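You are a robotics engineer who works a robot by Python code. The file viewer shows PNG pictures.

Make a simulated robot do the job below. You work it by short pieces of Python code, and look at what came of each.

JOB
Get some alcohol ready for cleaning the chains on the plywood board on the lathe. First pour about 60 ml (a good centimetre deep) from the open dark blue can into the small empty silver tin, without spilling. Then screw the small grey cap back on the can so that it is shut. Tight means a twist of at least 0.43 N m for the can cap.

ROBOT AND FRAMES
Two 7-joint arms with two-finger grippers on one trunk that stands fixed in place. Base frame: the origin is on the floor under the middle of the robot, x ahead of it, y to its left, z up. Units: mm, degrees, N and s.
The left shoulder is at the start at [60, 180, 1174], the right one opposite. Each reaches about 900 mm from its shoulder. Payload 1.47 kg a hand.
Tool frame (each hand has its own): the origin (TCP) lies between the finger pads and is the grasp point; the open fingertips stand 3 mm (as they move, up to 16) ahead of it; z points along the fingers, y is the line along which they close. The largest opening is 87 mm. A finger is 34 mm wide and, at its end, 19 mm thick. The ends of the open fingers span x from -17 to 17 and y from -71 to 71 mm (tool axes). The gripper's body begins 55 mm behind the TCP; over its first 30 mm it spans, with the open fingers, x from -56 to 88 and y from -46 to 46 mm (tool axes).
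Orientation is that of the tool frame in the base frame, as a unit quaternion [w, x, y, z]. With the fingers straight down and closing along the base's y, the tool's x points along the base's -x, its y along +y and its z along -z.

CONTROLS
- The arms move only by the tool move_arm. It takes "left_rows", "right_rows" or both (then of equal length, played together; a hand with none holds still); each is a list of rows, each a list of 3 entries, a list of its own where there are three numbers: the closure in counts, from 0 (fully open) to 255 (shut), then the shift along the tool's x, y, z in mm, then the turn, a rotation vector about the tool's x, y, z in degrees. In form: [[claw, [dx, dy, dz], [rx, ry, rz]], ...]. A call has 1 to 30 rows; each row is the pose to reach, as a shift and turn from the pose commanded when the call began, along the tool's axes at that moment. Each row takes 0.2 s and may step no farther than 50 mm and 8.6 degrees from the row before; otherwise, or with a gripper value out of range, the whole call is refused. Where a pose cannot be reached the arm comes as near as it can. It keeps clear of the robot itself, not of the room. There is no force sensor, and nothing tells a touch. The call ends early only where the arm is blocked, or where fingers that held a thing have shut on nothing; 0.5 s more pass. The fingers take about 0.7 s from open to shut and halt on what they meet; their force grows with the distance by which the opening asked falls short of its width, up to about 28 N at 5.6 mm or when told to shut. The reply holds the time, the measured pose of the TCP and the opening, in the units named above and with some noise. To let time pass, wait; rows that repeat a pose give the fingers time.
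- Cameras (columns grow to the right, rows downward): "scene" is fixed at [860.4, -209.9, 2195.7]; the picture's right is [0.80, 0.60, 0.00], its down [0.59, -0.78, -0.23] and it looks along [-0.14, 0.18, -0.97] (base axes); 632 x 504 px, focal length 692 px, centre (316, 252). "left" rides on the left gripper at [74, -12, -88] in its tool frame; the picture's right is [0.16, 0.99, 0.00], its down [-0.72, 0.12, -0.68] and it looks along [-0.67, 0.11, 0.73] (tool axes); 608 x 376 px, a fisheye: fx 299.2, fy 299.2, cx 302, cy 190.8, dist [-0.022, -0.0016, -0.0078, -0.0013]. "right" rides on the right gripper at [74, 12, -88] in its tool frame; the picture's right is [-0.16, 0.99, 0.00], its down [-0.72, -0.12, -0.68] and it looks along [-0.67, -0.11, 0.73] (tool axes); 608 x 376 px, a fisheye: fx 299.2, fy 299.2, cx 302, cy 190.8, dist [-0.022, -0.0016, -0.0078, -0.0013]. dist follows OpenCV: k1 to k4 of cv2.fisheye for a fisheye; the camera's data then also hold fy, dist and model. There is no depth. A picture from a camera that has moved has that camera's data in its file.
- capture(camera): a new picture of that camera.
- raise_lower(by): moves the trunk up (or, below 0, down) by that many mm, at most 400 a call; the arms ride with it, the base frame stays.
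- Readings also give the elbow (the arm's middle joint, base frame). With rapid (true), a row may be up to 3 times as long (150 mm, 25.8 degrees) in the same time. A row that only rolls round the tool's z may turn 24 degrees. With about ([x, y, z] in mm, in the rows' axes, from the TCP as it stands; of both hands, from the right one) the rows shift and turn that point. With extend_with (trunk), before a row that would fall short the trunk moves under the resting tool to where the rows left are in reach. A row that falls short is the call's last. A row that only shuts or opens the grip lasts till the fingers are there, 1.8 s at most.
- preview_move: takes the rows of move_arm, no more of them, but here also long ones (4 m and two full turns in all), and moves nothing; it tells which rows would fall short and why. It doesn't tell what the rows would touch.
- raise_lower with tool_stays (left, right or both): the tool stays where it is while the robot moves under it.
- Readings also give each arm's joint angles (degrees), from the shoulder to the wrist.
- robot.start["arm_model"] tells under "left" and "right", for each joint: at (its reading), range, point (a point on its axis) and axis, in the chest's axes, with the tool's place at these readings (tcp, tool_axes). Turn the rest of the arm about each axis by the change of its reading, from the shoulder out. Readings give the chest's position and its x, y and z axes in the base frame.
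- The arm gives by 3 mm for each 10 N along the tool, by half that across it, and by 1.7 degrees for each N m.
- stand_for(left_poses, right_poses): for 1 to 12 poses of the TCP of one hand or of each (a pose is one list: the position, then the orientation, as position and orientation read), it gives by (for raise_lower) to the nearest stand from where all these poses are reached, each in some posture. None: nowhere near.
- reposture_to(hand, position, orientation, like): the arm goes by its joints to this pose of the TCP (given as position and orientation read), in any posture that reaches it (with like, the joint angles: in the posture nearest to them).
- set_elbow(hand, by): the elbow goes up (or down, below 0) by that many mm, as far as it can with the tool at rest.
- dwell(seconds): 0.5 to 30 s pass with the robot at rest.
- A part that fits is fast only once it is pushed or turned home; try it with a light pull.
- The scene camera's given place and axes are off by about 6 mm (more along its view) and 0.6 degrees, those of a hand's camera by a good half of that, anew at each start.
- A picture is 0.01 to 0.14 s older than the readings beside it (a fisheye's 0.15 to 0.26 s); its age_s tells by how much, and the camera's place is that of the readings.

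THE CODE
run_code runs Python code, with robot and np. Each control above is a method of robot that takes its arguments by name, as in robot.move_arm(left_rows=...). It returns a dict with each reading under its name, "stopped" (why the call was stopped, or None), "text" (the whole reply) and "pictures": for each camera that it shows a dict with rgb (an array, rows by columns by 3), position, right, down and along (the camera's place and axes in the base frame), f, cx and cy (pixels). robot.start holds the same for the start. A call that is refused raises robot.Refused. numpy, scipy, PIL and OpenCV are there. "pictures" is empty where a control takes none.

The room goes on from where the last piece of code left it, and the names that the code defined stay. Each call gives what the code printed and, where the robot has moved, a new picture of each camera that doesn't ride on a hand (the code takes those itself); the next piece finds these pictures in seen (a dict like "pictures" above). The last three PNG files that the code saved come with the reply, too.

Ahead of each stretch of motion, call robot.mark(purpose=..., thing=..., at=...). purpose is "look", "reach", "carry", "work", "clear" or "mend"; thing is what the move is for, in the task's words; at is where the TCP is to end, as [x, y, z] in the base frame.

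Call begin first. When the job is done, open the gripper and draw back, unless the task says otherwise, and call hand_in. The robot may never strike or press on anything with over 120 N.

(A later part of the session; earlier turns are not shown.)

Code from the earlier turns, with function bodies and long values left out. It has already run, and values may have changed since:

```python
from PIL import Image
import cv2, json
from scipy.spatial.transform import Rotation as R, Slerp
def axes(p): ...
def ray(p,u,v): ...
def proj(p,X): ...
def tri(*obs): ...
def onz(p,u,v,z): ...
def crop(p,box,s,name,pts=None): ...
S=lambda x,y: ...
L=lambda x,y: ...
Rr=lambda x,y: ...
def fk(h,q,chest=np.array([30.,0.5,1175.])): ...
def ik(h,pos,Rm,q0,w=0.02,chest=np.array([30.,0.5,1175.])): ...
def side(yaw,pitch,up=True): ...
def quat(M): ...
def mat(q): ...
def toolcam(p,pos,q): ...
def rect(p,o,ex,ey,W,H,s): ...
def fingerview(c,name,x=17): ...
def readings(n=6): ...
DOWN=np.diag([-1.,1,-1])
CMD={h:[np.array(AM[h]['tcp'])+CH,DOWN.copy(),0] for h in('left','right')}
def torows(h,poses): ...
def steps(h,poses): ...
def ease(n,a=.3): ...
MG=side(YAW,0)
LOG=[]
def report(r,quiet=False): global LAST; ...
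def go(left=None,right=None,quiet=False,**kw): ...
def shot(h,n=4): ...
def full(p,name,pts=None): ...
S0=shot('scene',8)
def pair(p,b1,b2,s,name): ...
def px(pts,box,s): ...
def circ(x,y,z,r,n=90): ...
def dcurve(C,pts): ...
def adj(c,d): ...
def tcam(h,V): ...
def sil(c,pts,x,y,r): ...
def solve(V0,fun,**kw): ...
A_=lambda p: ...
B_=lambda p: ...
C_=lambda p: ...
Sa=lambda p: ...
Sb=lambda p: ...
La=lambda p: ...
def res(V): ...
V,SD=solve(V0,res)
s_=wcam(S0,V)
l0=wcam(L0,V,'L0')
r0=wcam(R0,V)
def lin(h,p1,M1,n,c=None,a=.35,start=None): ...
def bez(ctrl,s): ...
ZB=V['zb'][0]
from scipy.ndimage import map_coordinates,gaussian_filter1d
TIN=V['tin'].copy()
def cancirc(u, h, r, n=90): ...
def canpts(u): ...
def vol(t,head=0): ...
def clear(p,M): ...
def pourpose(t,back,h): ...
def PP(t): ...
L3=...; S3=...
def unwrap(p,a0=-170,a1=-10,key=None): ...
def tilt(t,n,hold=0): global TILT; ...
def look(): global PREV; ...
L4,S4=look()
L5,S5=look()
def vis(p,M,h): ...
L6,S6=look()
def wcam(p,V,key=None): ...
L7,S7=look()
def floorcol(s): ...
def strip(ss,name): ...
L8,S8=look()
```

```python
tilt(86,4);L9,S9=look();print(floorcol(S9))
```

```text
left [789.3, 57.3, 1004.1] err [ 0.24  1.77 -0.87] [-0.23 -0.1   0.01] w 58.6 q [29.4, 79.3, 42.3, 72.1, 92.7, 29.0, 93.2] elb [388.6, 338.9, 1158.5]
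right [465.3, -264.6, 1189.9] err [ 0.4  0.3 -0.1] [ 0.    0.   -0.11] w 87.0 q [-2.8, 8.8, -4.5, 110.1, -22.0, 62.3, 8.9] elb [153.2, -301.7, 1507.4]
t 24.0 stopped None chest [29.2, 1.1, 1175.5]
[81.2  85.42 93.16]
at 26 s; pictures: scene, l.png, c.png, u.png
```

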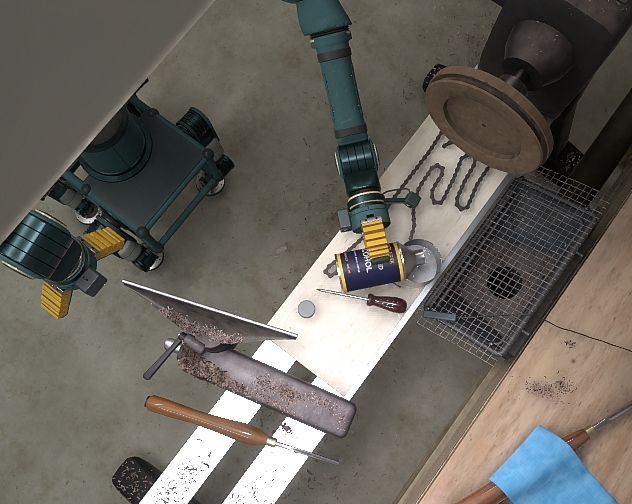

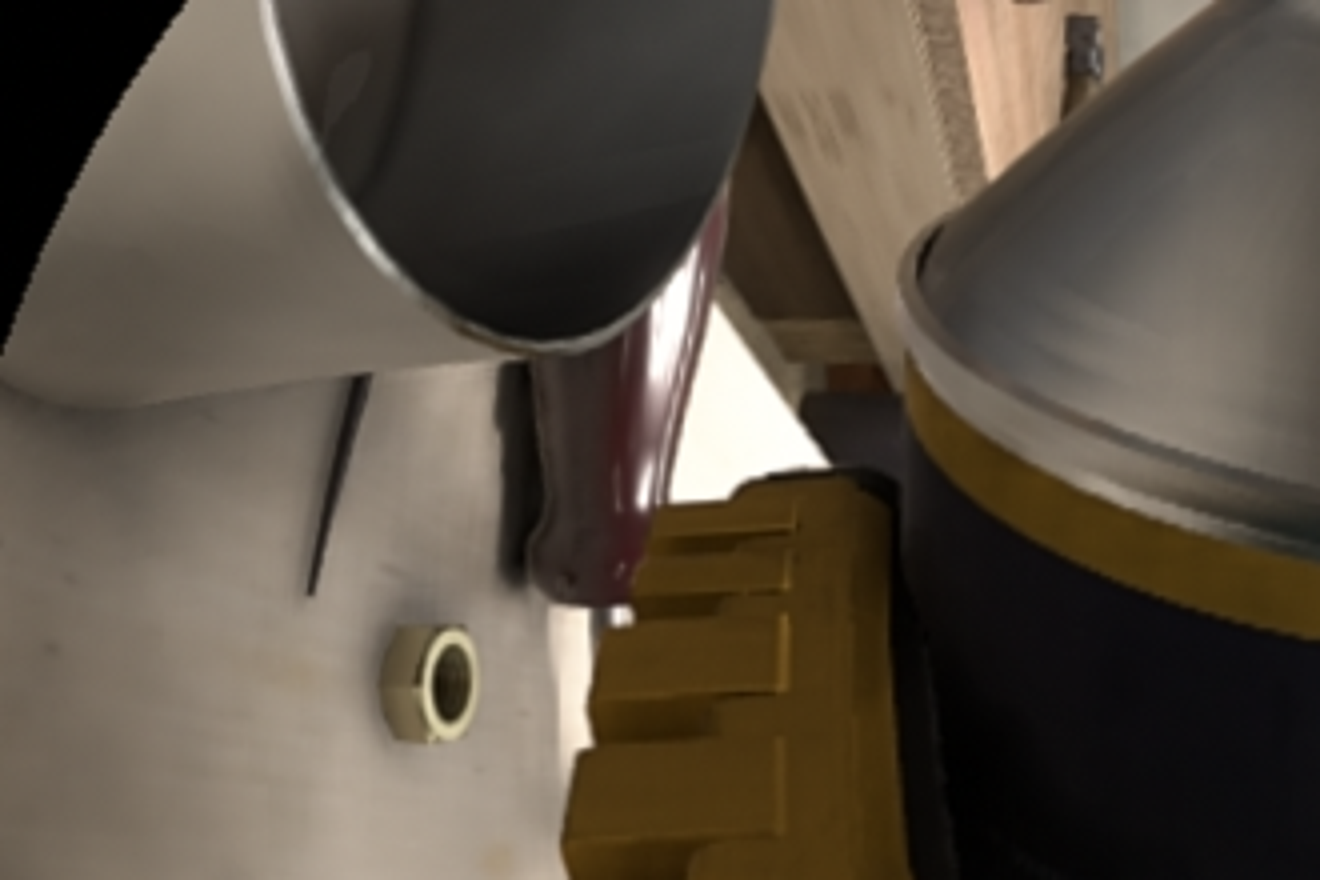

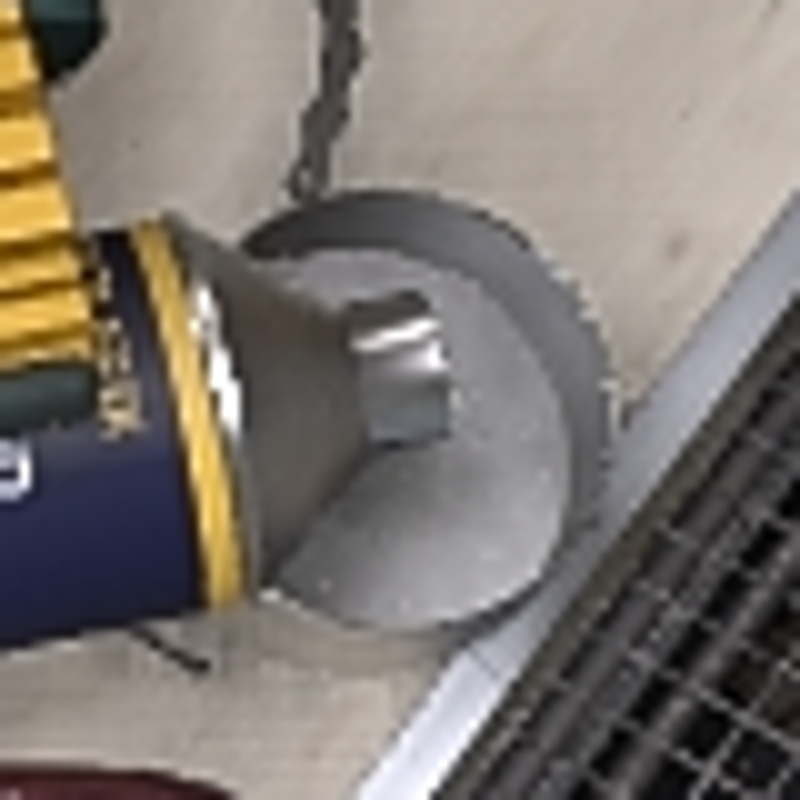

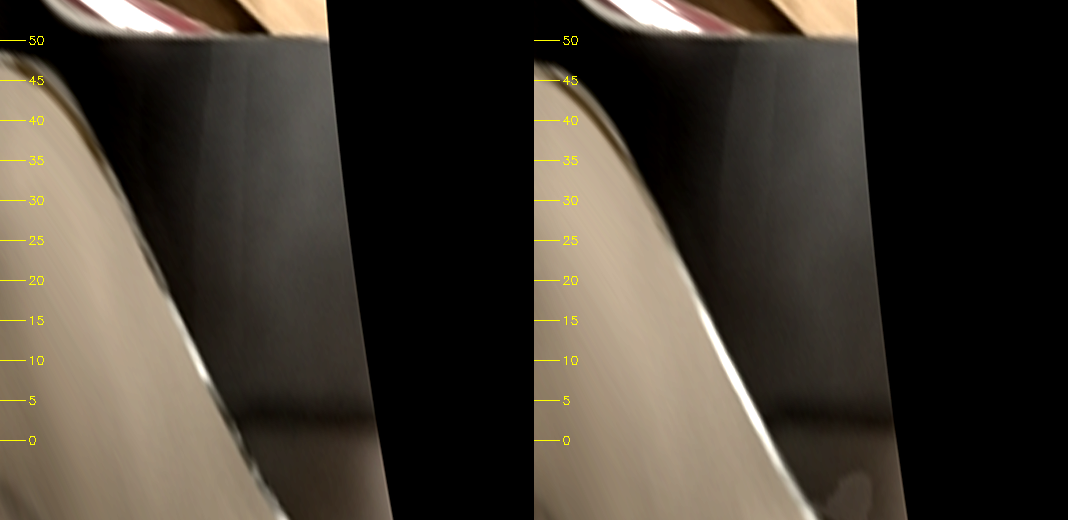

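```python
def look2(n=2):
    l=shot('left',n);s=shot('scene',1)
    a=l['rgb'][0:100,55:215].astype(float);Image.fromarray(np.clip((a-25)*3.6,0,255).astype(np.uint8)).resize((1120,700),Image.BICUBIC).save('l.png')
    crop(s,(380,220,460,300),10,'c.png');return l,s
def unw(ls,name='u.png'):
    o=[]
    for l in ls:
        c=wcam(l,V);an,h=np.meshgrid(np.radians(np.arange(-115,-50,.2)),np.arange(55,-10,-.1))
        X=np.c_[TIN[0]+(TIN[2]-.5)*np.cos(an.ravel()),TIN[1]+(TIN[2]-.5)*np.sin(an.ravel()),ZB+h.ravel()]
        m=proj(c,X).reshape(*an.shape,2).astype(np.float32);a=cv2.remap(l['rgb'].astype(np.float32),m[...,0],m[...,1],cv2.INTER_CUBIC)
        a=np.clip((a-28)*5,0,255).astype(np.uint8)
        for z in range(0,55,5): cv2.line(a,(0,(55-z)*10),(25,(55-z)*10),(255,0,0));cv2.putText(a,str(z),(28,(55-z)*10+4),0,.4,(255,0,0))
        o.append(a)
    Image.fromarray(np.hstack(o)).save(name)
L10,S10=look2();unw([L8,L9,L10]);print(floorcol(S10))
```

```text
[80.15 84.78 92.62]
at 30 s; pictures: l.png, c.png, u.png
```

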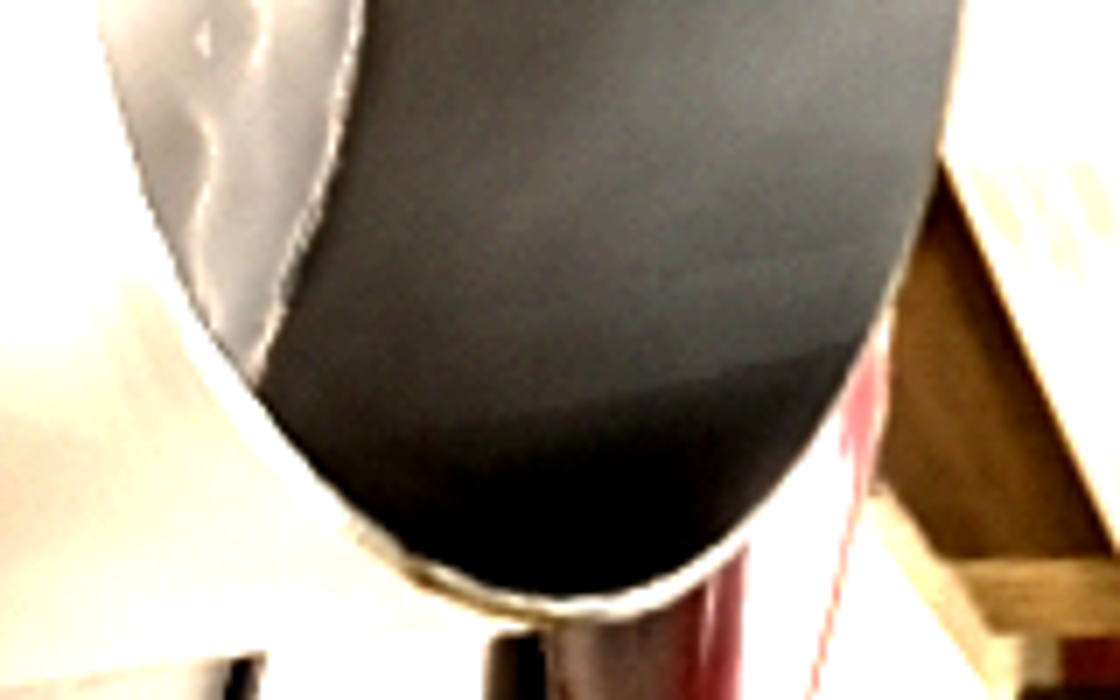

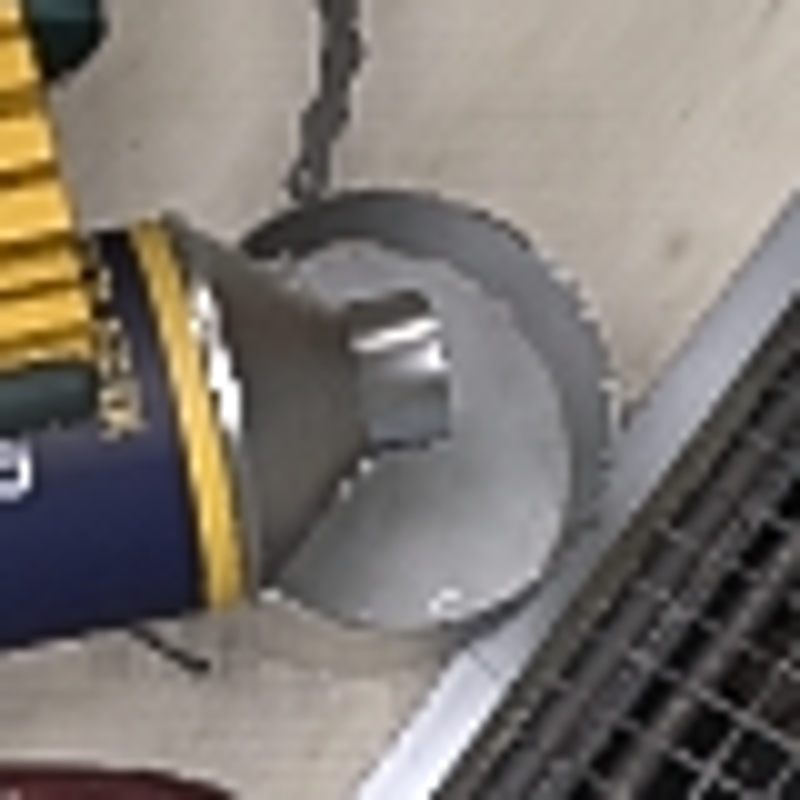

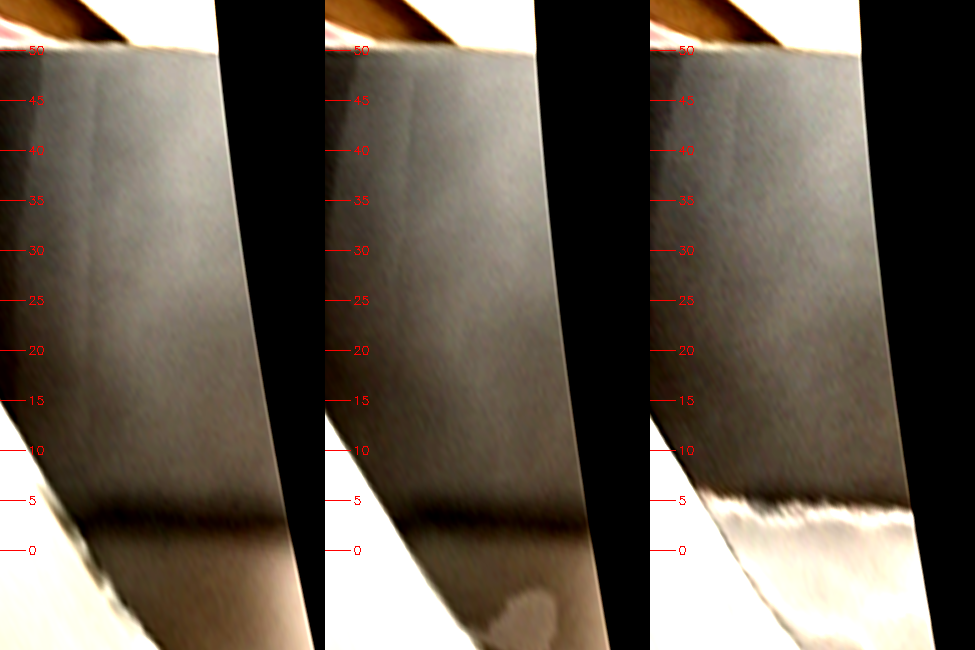

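```python
def level(l,a0=-92,a1=-74):
    c=wcam(l,V);hs=np.arange(-2,56,.1);an,h=np.meshgrid(np.radians(np.arange(a0,a1,1.)),hs)
    X=np.c_[TIN[0]+(TIN[2]-.5)*np.cos(an.ravel()),TIN[1]+(TIN[2]-.5)*np.sin(an.ravel()),ZB+h.ravel()]
    m=proj(c,X).reshape(*an.shape,2).astype(np.float32);a=cv2.remap(l['rgb'].astype(np.float32).mean(2),m[...,0],m[...,1],cv2.INTER_CUBIC,borderMode=cv2.BORDER_REPLICATE)
    g=gaussian_filter1d(a,4,axis=0,order=1);lo=hs<30;hi=hs>45
    lv=np.median(hs[lo][g[lo].argmin(0)]);rim=np.median(hs[hi][g[hi].argmax(0)])
    return round(float(lv),2),round(float(rim),2)
def ml(l):
    lv,rim=level(l);return (lv-rim+47.6)*5.28
print(level(L10),ml(L10))
l=shot('left',1);print('before',level(l),ml(l))
tilt(88,3)
L11,S11=look2(1);unw([L10,l,L11]);print(level(L11),ml(L11))
```

```text
(4.4, 50.4) 8.448000000000008
before (3.85, 50.4) 5.544000000000023
left [789.9, 56.9, 1007.7] err [0.29 0.75 0.05] [ 0.27 -0.01  0.09] w 58.6 q [29.3, 78.8, 42.3, 72.4, 92.9, 28.4, 95.0] elb [387.9, 340.9, 1161.4]
right [465.2, -264.6, 1189.9] err [ 0.3  0.3 -0.1] [ 0.    0.   -0.11] w 87.0 q [-2.8, 8.8, -4.5, 110.1, -22.0, 62.3, 8.9] elb [153.2, -301.7, 1507.4]
t 33.9 stopped None chest [29.2, 1.1, 1175.5]
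(8.0, 51.95) 19.271999999999995
at 34 s; pictures: scene, l.png, c.png, u.png
```

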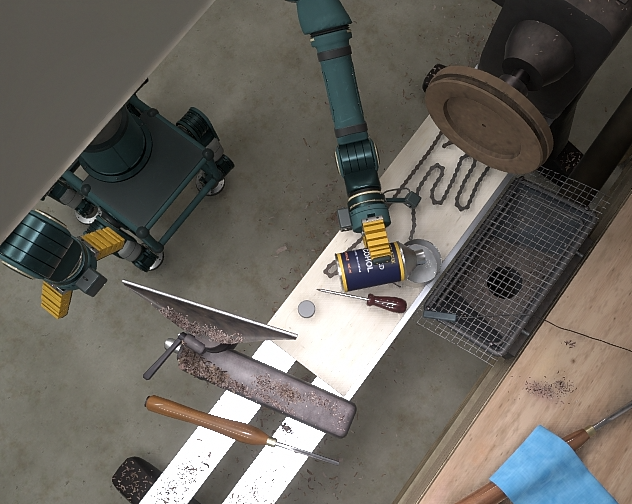

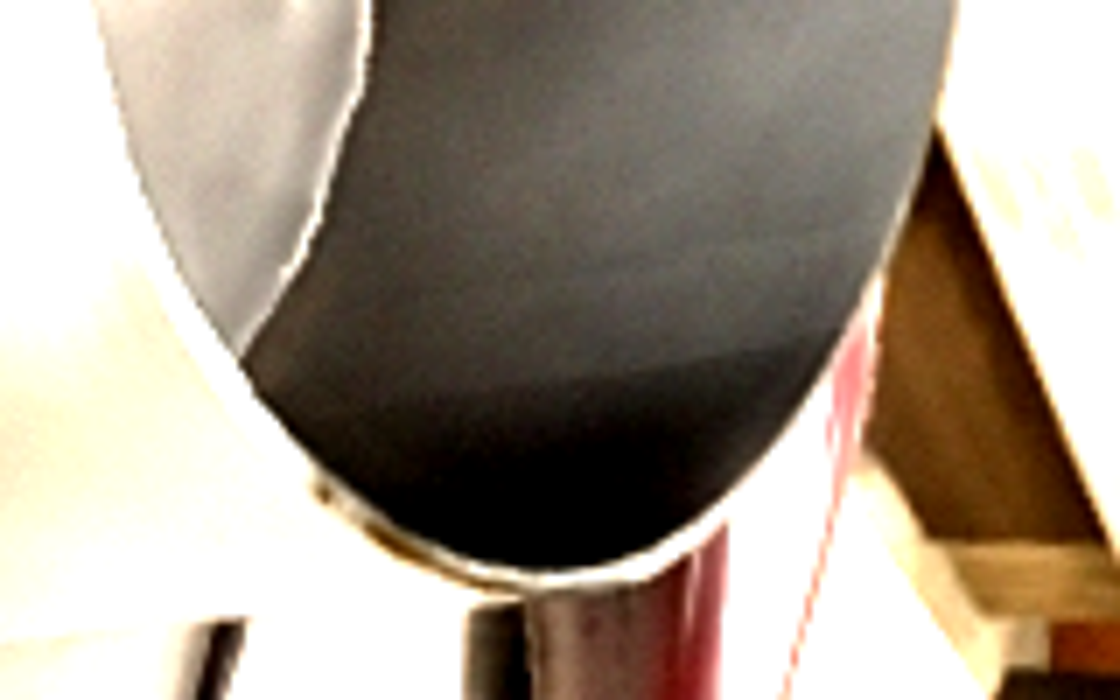

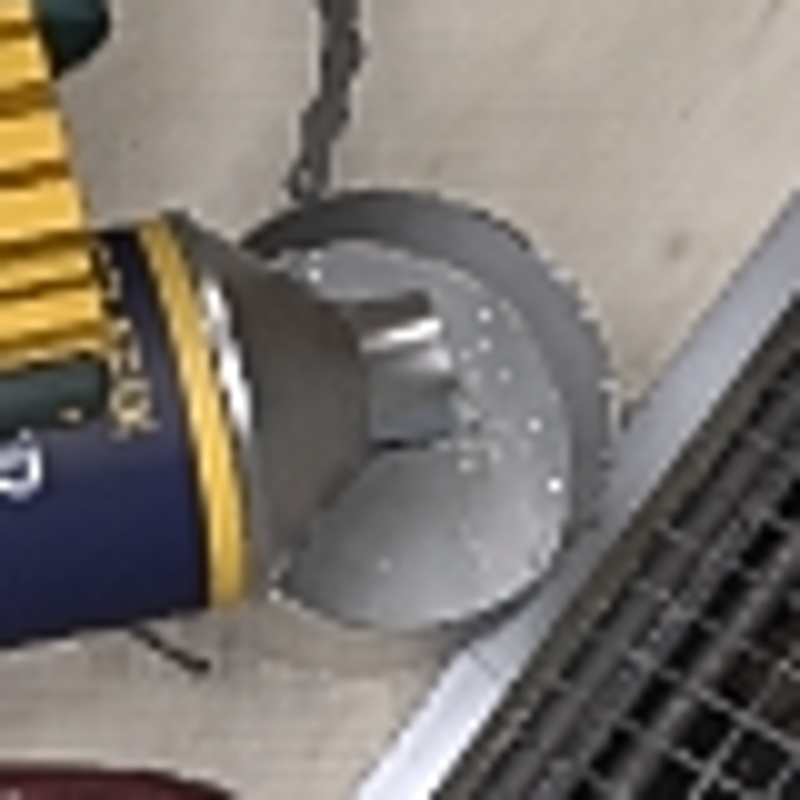

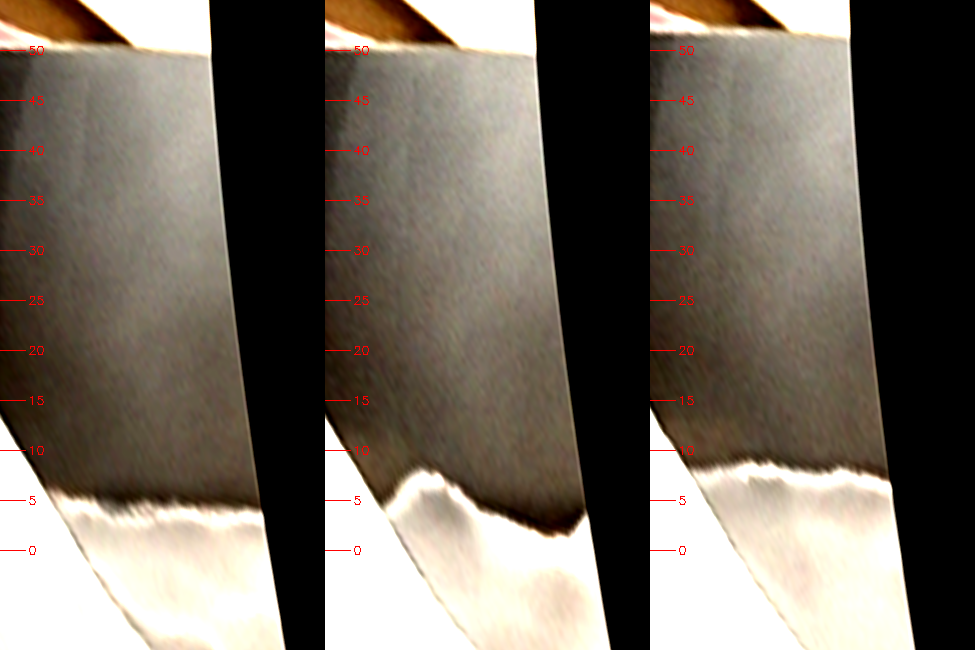

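```python
ls=[shot('left',1) for i in range(6)];print([round(ml(l)) for l in ls]);unw(ls[::2]+ls[-1:])
s=shot('scene',1);crop(s,(340,200,480,330),7,'c.png')
```

```text
[30, 30, 32, 30, 32, 31]
at 39 s; pictures: u.png, c.png
```

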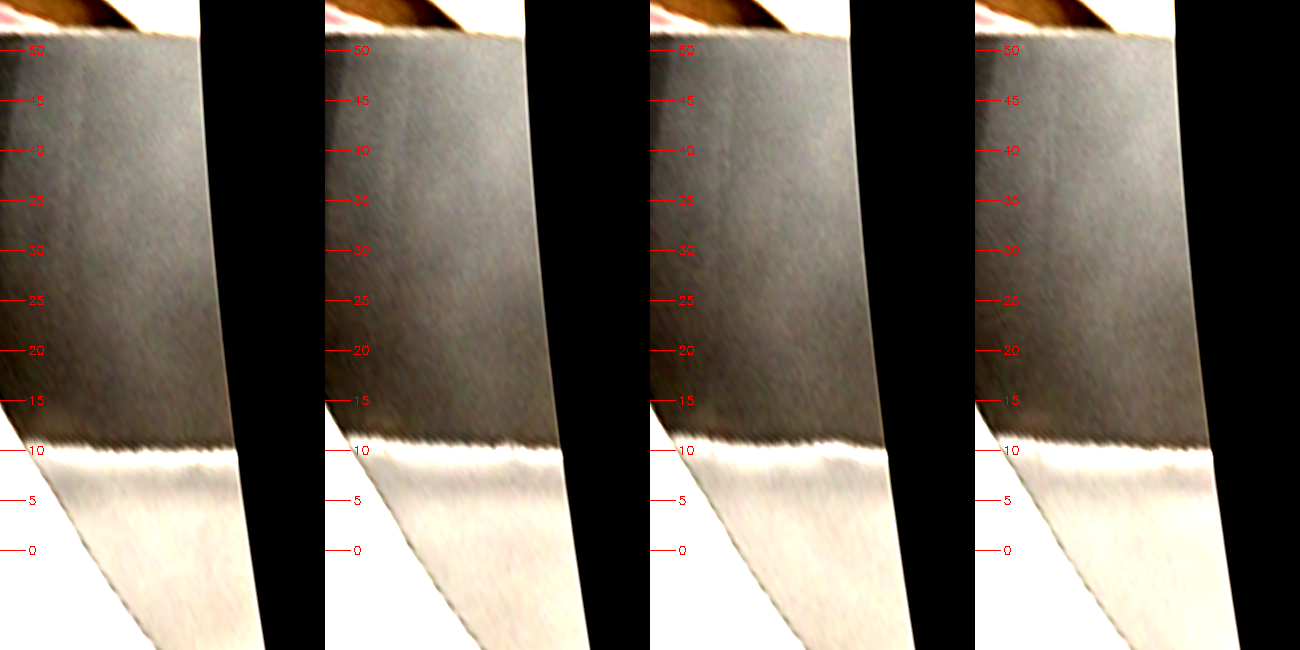

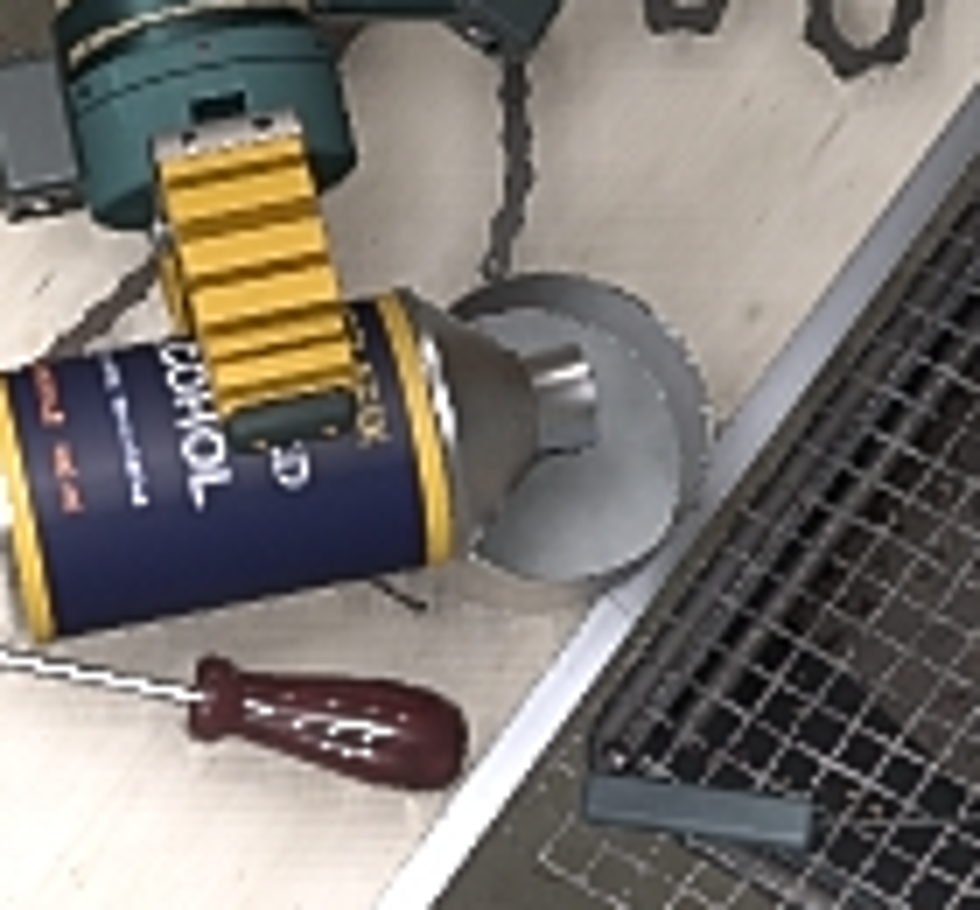

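```python
tilt(90.4,3,hold=3.5)
ls=[shot('left',1) for i in range(5)];print([round(ml(l)) for l in ls],level(ls[-1]));unw(ls[::2])
s=shot('scene',1);crop(s,(340,200,480,330),7,'c.png')
print([(t,round(float(np.degrees(np.arccos(mat(r['left_orientation'])[2,0]))),2)) for t,c,r,e in LOG[-6:]])
```

```text
left [790.2, 57.4, 1011.1] err [0.11 0.72 0.25] [-0.06 -0.07  0.09] w 58.6 q [29.3, 78.7, 42.4, 72.2, 92.5, 28.6, 98.1] elb [388.2, 341.2, 1162.2]
right [465.3, -264.6, 1189.9] err [ 0.4  0.3 -0.1] [ 0.    0.   -0.11] w 87.0 q [-2.8, 8.8, -4.5, 110.1, -22.0, 62.3, 8.9] elb [153.2, -301.7, 1507.4]
t 43.7 stopped None chest [29.2, 1.1, 1175.5]
[59, 57, 56, 62, 60] (15.7, 52.0)
[(20.5, 80.27), (22.0, 82.92), (24.0, 86.11), (33.9, 87.79), (43.7, 90.4), (47.3, 90.54)]
at 49 s; pictures: scene, u.png, c.png
```

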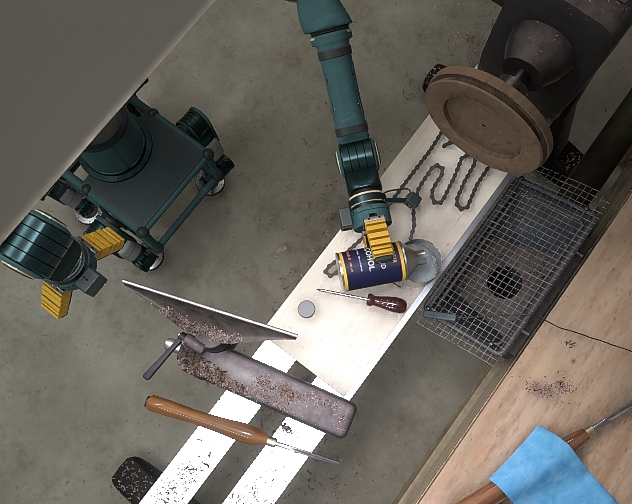

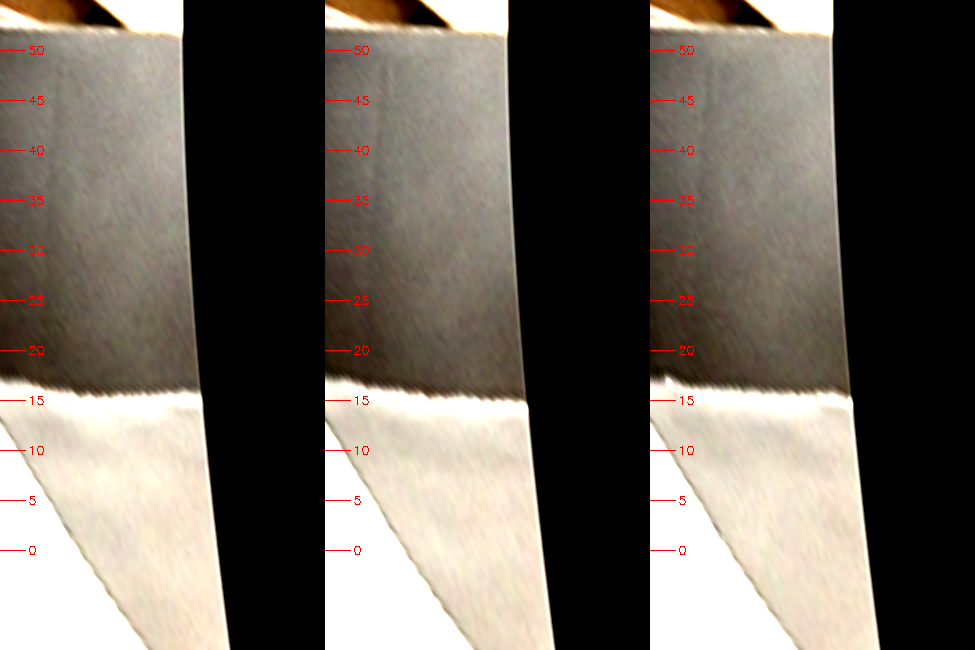

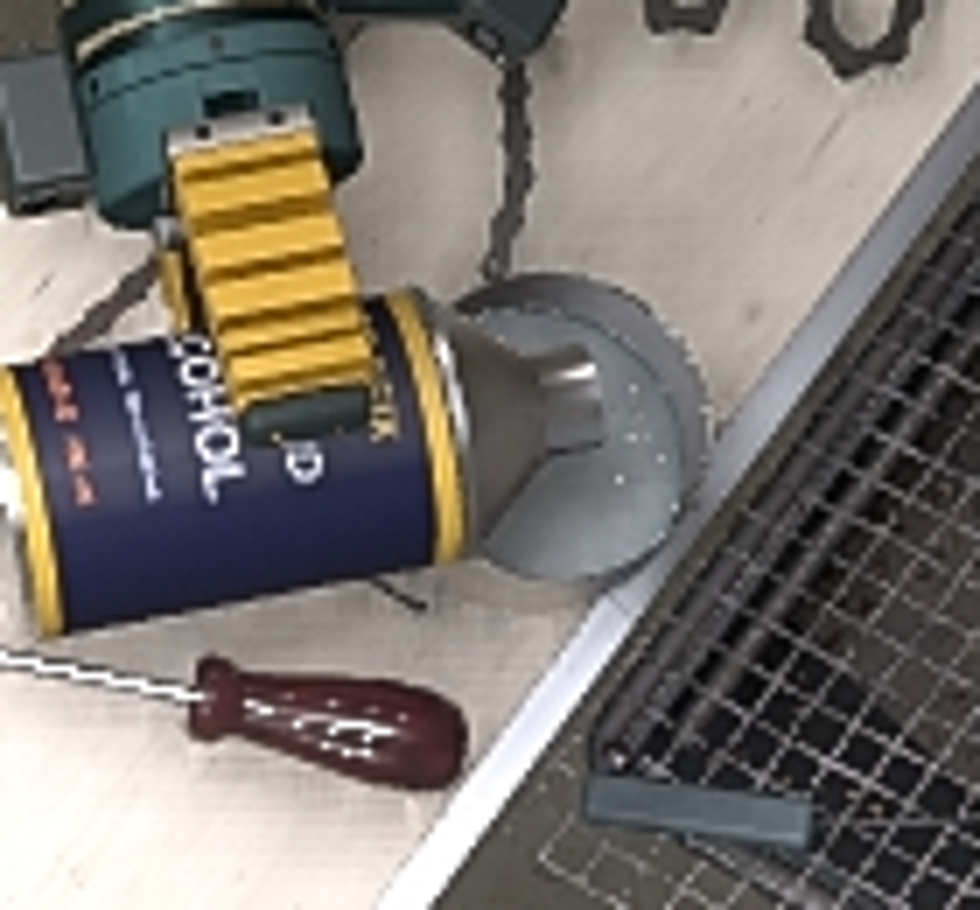

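```python
robot.mark(purpose='work',thing='end the pour into the silver tin',at=PP(60)[0].tolist())
tilt(60,12)
ls=[shot('left',1) for i in range(6)];print([round(ml(l)) for l in ls],level(ls[-1]));L12=shot('left');unw([L3,L12]);full(L12,'l.png')
S12=shot('scene');crop(S12,(340,200,480,330),7,'c.png')
```

```text
left [784.6, 48.8, 1007.4] err [ 0.98 -0.69  0.01] [ 0.06 -0.13  0.05] w 58.6 q [29.2, 78.8, 42.2, 73.8, 95.8, 28.7, 63.8] elb [389.7, 339.3, 1162.7]
right [465.2, -264.6, 1189.9] err [ 0.3  0.3 -0.1] [ 0.    0.   -0.11] w 87.0 q [-2.8, 8.8, -4.5, 110.1, -22.0, 62.3, 8.9] elb [153.2, -301.7, 1507.4]
t 51.7 stopped None chest [29.2, 1.1, 1175.5]
[67, 66, 66, 66, 67, 66] (18.5, 53.55)
at 52 s; pictures: scene, u.png, l.png, c.png
```

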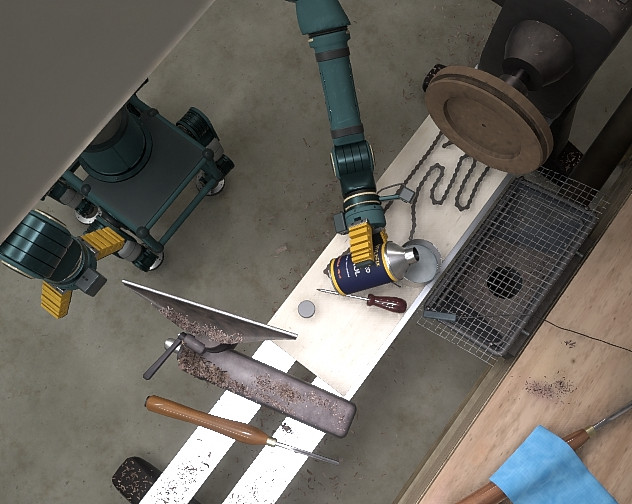

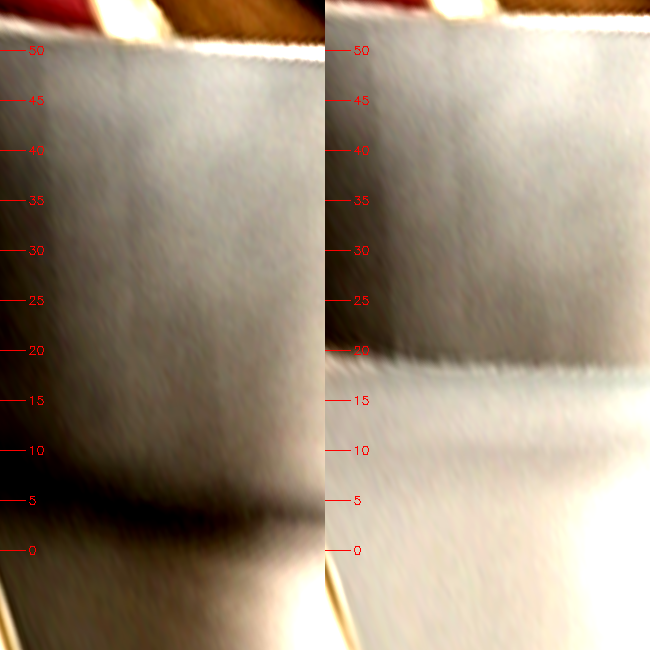

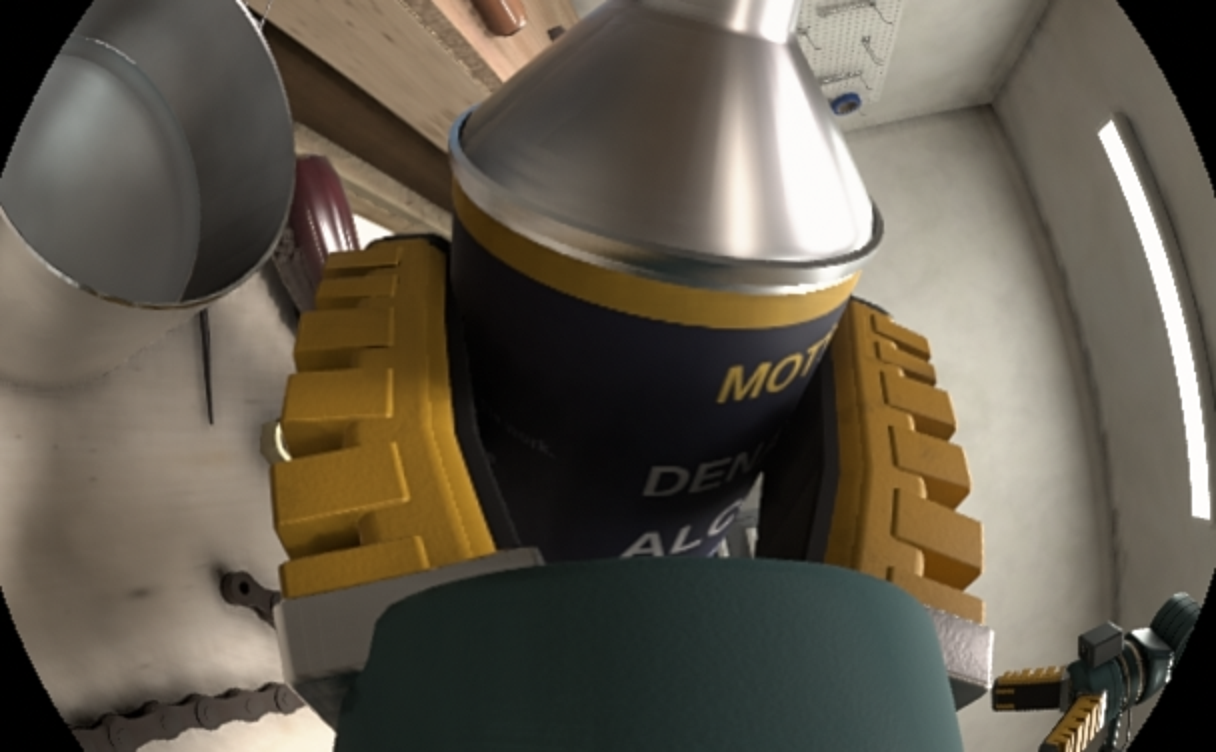

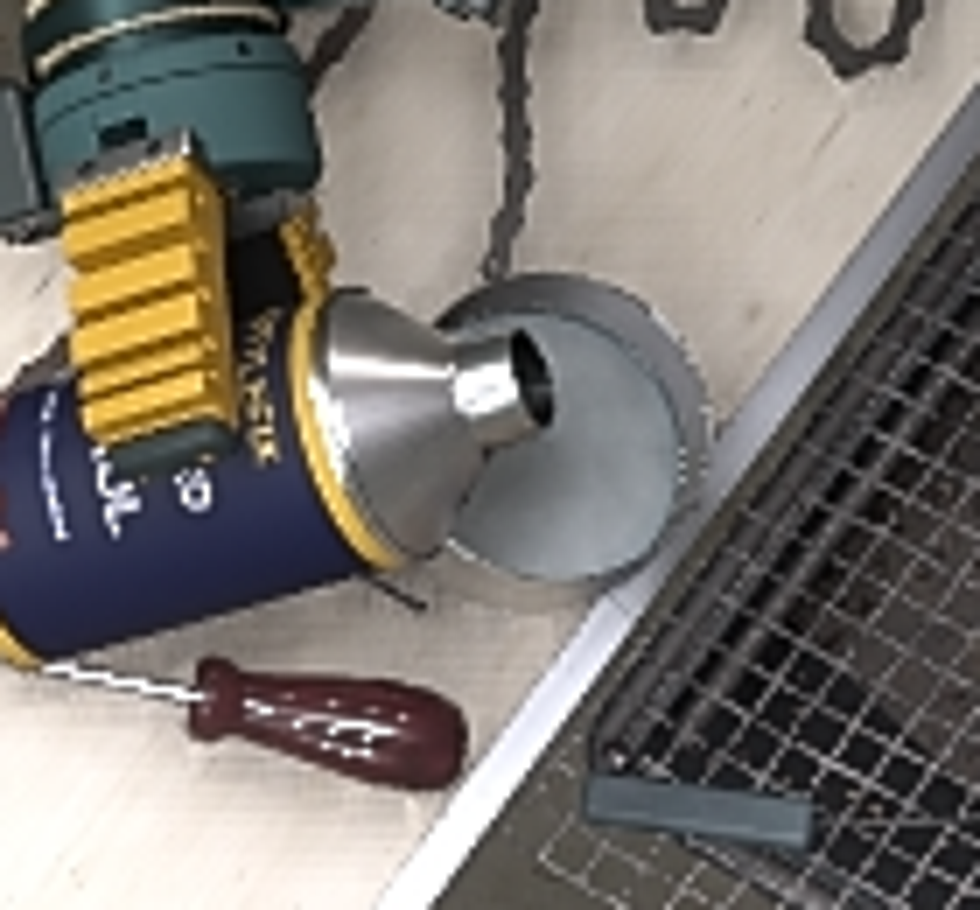

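```python
HC=np.array([692.,45,997]);GL=HC-8*MG[:,2]
def RD(a): return DOWN@R.from_euler('z',a,degrees=True).as_matrix()
A0=-170
n=28;pl0=CMD['left'][0];pr0=CMD['right'][0];HOV=np.array([714.,-68,1105])
PL=[];PR=[]
el=list(ease(20,.35))+[1]*(n-20)
for s,k in zip(ease(n,.2),el):
    PR.append((bez([pr0,pr0+[110,150,0],HOV+[-25,0,75],HOV],s),RD(A0*s),105*min(1,s*1.5)))
    PL.append((bez([pl0,pl0+[-50,-12,4],GL],k),MG@R.from_euler('z',-60*(1-k**1.2),degrees=True).as_matrix(),255))
print([clear(p,M) for p,M,c in PL[:20]],steps('left',PL),steps('right',PR))
print(np.array([p for p,M,c in PR])[::3])
print(robot.preview_move(left_rows=torows('left',PL),right_rows=torows('right',PR))['text'])
ext=[(np.array([731,-79,916.]),RD(A0),105),(np.array([692,45,1100.]),RD(A0),105)]
print(robot.preview_move(left_rows=torows('left',PL+PL[-2:]),right_rows=torows('right',PR+ext))['text'])
for pp in (HOV,ext[0][0],ext[1][0]):
  for q3 in(-40,-10):
    q,e=ik('right',pp,RD(A0),np.array([-10,70,q3,30,0,80,-160.]));print(q,round(e,1),fk('right',q)[2][3])
```

```text
[(16.8, 39.1), (17.6, 38.8), (19.2, 38.2), (21.5, 37.1), (24.8, 35.6), (29.0, 33.6), (34.3, 31.2), (40.4, 28.7), (46.1, 26.4), (51.4, 24.3), (57.0, 22.6), (62.5, 21.3), (67.0, 20.5), (71.7, 20.1), (76.0, 20.2), (79.7, 20.4), (82.5, 20.8), (84.5, 21.2), (85.7, 21.4), (86.1, 21.5)] (np.float64(7.610727247608852), np.float64(5.145329620988918)) (np.float64(21.92340795140419), np.float64(7.579617834394918))
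[[ 466.21 -263.11 1190.  ]
 [ 485.94 -237.48 1189.86]
 [ 526.72 -190.89 1188.58]
 [ 569.22 -150.29 1185.07]
 [ 608.93 -118.8  1178.58]
 [ 644.54  -95.64 1168.34]
 [ 674.68  -80.   1153.54]
 [ 698.04  -71.06 1133.4 ]
 [ 710.97  -68.18 1112.81]
 [ 714.    -68.   1105.  ]]
every row is in reach
every row is in reach
[ -23.23   64.1   -29.45   45.53    6.6    76.92 -163.04] 0.0 [ 381.29 -112.91 1337.17]
[ -18.07   62.23  -14.71   45.53   -6.89   76.93 -157.54] 0.0 [ 385.22 -136.01 1337.12]
[ -15.02   80.53  -27.12   41.21    7.78   63.13 -164.36] 0.0 [ 416.51 -115.14 1227.1 ]
[ -11.11   79.05  -14.95   41.21   -5.83   63.06 -159.37] 0.0 [ 419.3  -133.6  1227.39]
[ -31.11   69.37  -28.61   41.8     7.82   78.38 -153.4 ] 0.0 [ 370.88  -56.02 1323.65]
[ -26.46   67.68  -14.16   41.8    -5.82   78.3  -148.28] 0.0 [ 377.9   -75.99 1324.02]
at 52 s; pictures: scene
```

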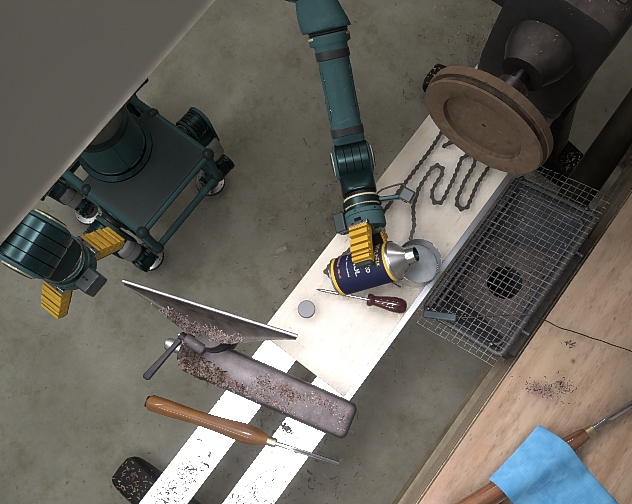

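```python
robot.mark(purpose='reach',thing='small grey cap',at=[731,-79,917])
go(left=PL,right=PR)
R2=shot('right');L13=shot('left');S13=shot('scene')
capm=np.vstack([circ(*V['cap'][:2],ZB+h,V['cap'][2],40) for h in(0,V['cap'][3])])
full(wcam(R2,V),'r.png',capm);full(wcam(L13,V),'l.png',capm)
```

```text
left [686.7, 50.4, 996.7] err [ 0.65  0.05 -0.3 ] [0.1  0.05 0.16] w 58.6 q [31.5, 68.6, 32.4, 98.5, 117.6, 43.0, -16.2] elb [371.2, 373.5, 1217.0]
right [714.2, -68.7, 1103.6] err [ 0.2 -0.7 -1.4] [-0.1   0.12 -0.1 ] w 52.4 q [-3.7, 63.4, 24.8, 45.3, -41.5, 83.0, -144.6] elb [401.9, -189.5, 1309.4]
t 57.7 stopped None chest [30.8, 0.7, 1174.7]
at 58 s; pictures: scene, r.png, l.png
```

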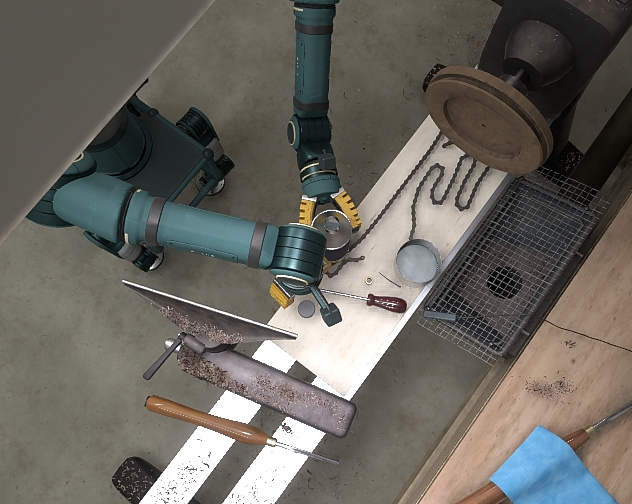

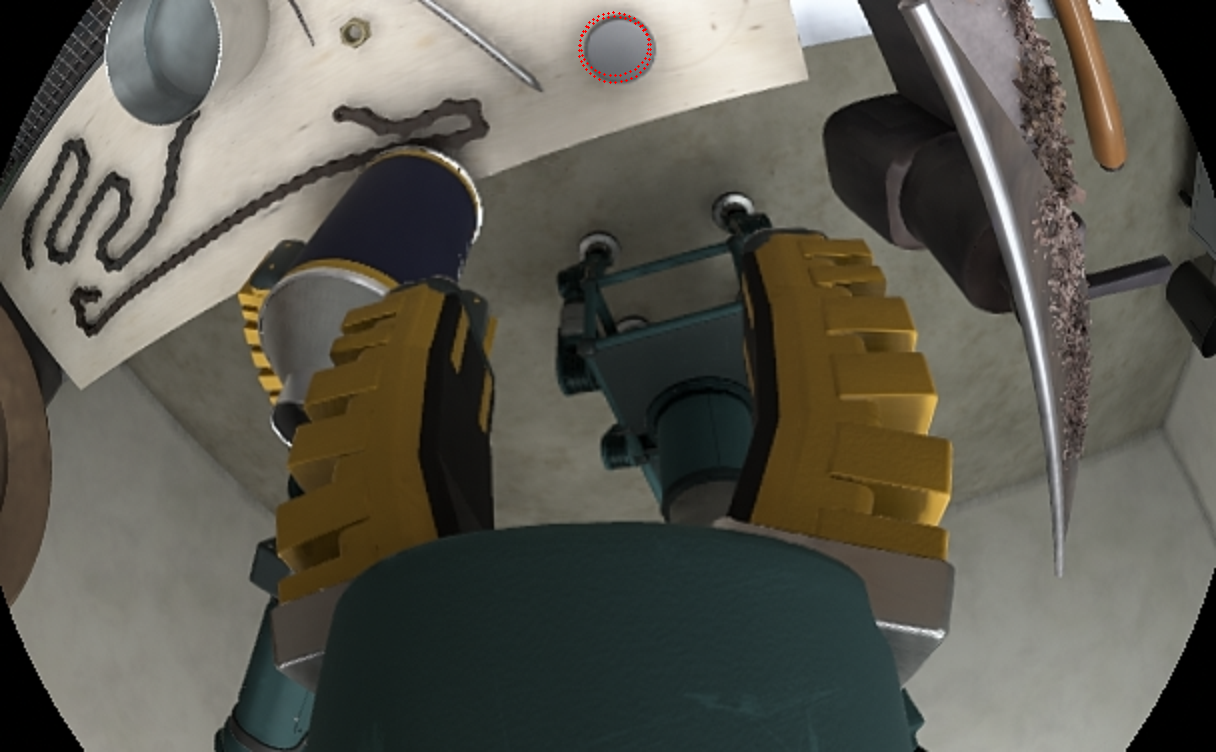

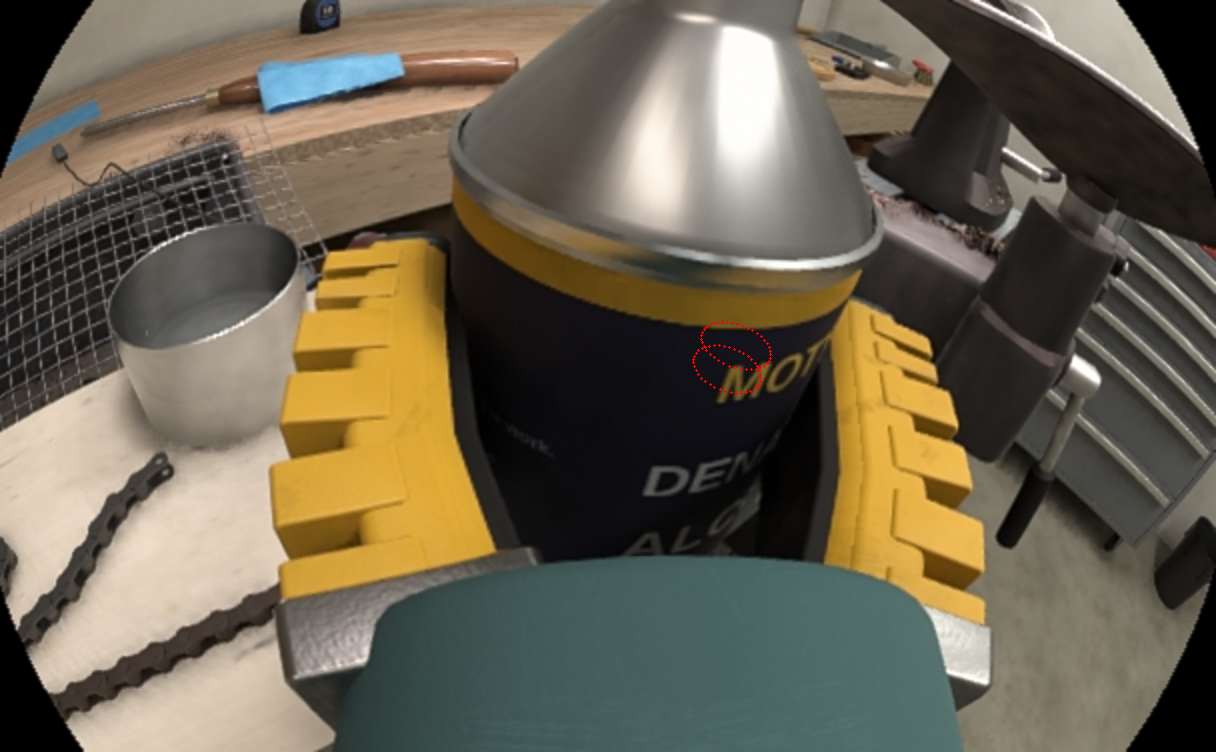

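```python
r2=wcam(R2,V)
tip=tri((s_,*S(237,683)[1:]),(l0,*L(148,335)[1:]),(r2,*L(913,8)[1:]));near=tri((s_,123,282),(r0,*Rr(675,187)[1:]),(r2,*L(1059,575)[1:]));print(tip,near)
dd=(tip[0]-near[0])[:2];dd/=np.linalg.norm(dd);nn=np.array([-dd[1],dd[0]])
for u,v in[(950,125),(1000,250),(1030,400)]:
    X=onz(r2,*L(u,v)[1:],1086);print('edge',X,(X-tip[0])[:2]@nn)
cr=tcam('right',V);fingerview({**cr,'rgb':R2['rgb']},'r.png')
for pp in(HOV,np.array([731,-79,0])):
    print([round(float(((pp+RD(A0)@np.array(t))-tip[0])[:2]@nn),1) for t in[(17,53,0),(-17,53,0),(88,26,0),(60,26,0),(0,0,0)]])
```

```text
(array([ 763.05, -140.66, 1091.02]), [1.0, 1.2, 1.7]) (array([ 481.45, -242.51, 1090.53]), [2.6, 2.2, 1.6])
edge [ 734.51 -148.99 1086.  ] 1.8792753185436457
edge [ 699.87 -162.62 1086.  ] 0.8416111634849918
edge [ 638.75 -182.34 1086.  ] 3.0815764919832938
[30.6, 47.5, 18.6, 32.6, 85.0]
[14.5, 31.4, 2.5, 16.5, 68.9]
at 58 s; pictures: r.png
```

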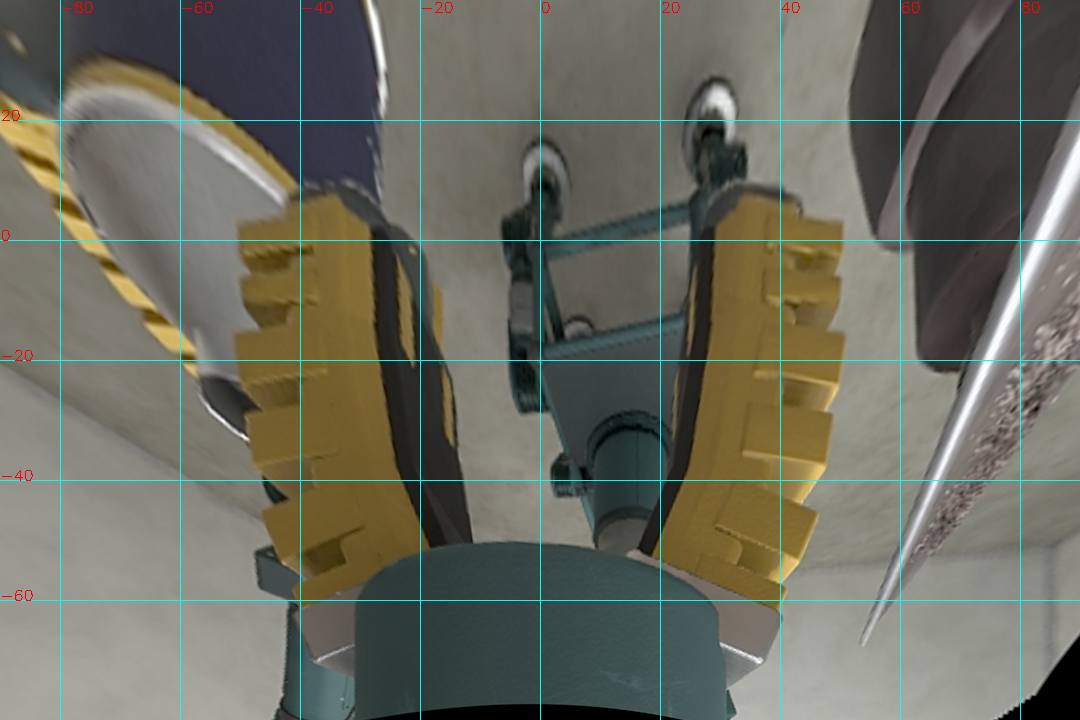

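```python
A1=-182;p0=CMD['right'][0];p1=np.array([730.,-79,946])
PR=[(bez([p0,p0+[2,0,-70],p0+[3,0,-135],p1],s),RD(A0+(A1-A0)*min(1,s*2)),105+10*s) for s in ease(12)]
pv=robot.preview_move(right_rows=torows('right',PR));print(pv['text'])
if pv['text'].startswith('every'):
    go(right=PR)
    R3=shot('right');full(wcam(R3,V),'r.png',capm);crop(R3,(260,60,400,200),7,'a.png')
```

```text
every row is in reach
left [686.7, 50.5, 996.8] err [ 0.65  0.15 -0.2 ] [0.18 0.02 0.23] w 58.6 q [31.5, 68.6, 32.4, 98.5, 117.6, 43.0, -16.2] elb [371.2, 373.5, 1217.0]
right [730.8, -77.7, 946.4] err [0.8 1.3 0.4] [-0.23  0.11 -0.17] w 49.3 q [0.8, 76.6, 22.8, 43.1, -45.5, 70.9, -157.4] elb [419.8, -186.4, 1223.3]
t 60.4 stopped None chest [30.7, 0.7, 1174.7]
at 60 s; pictures: scene, r.png, a.png
```

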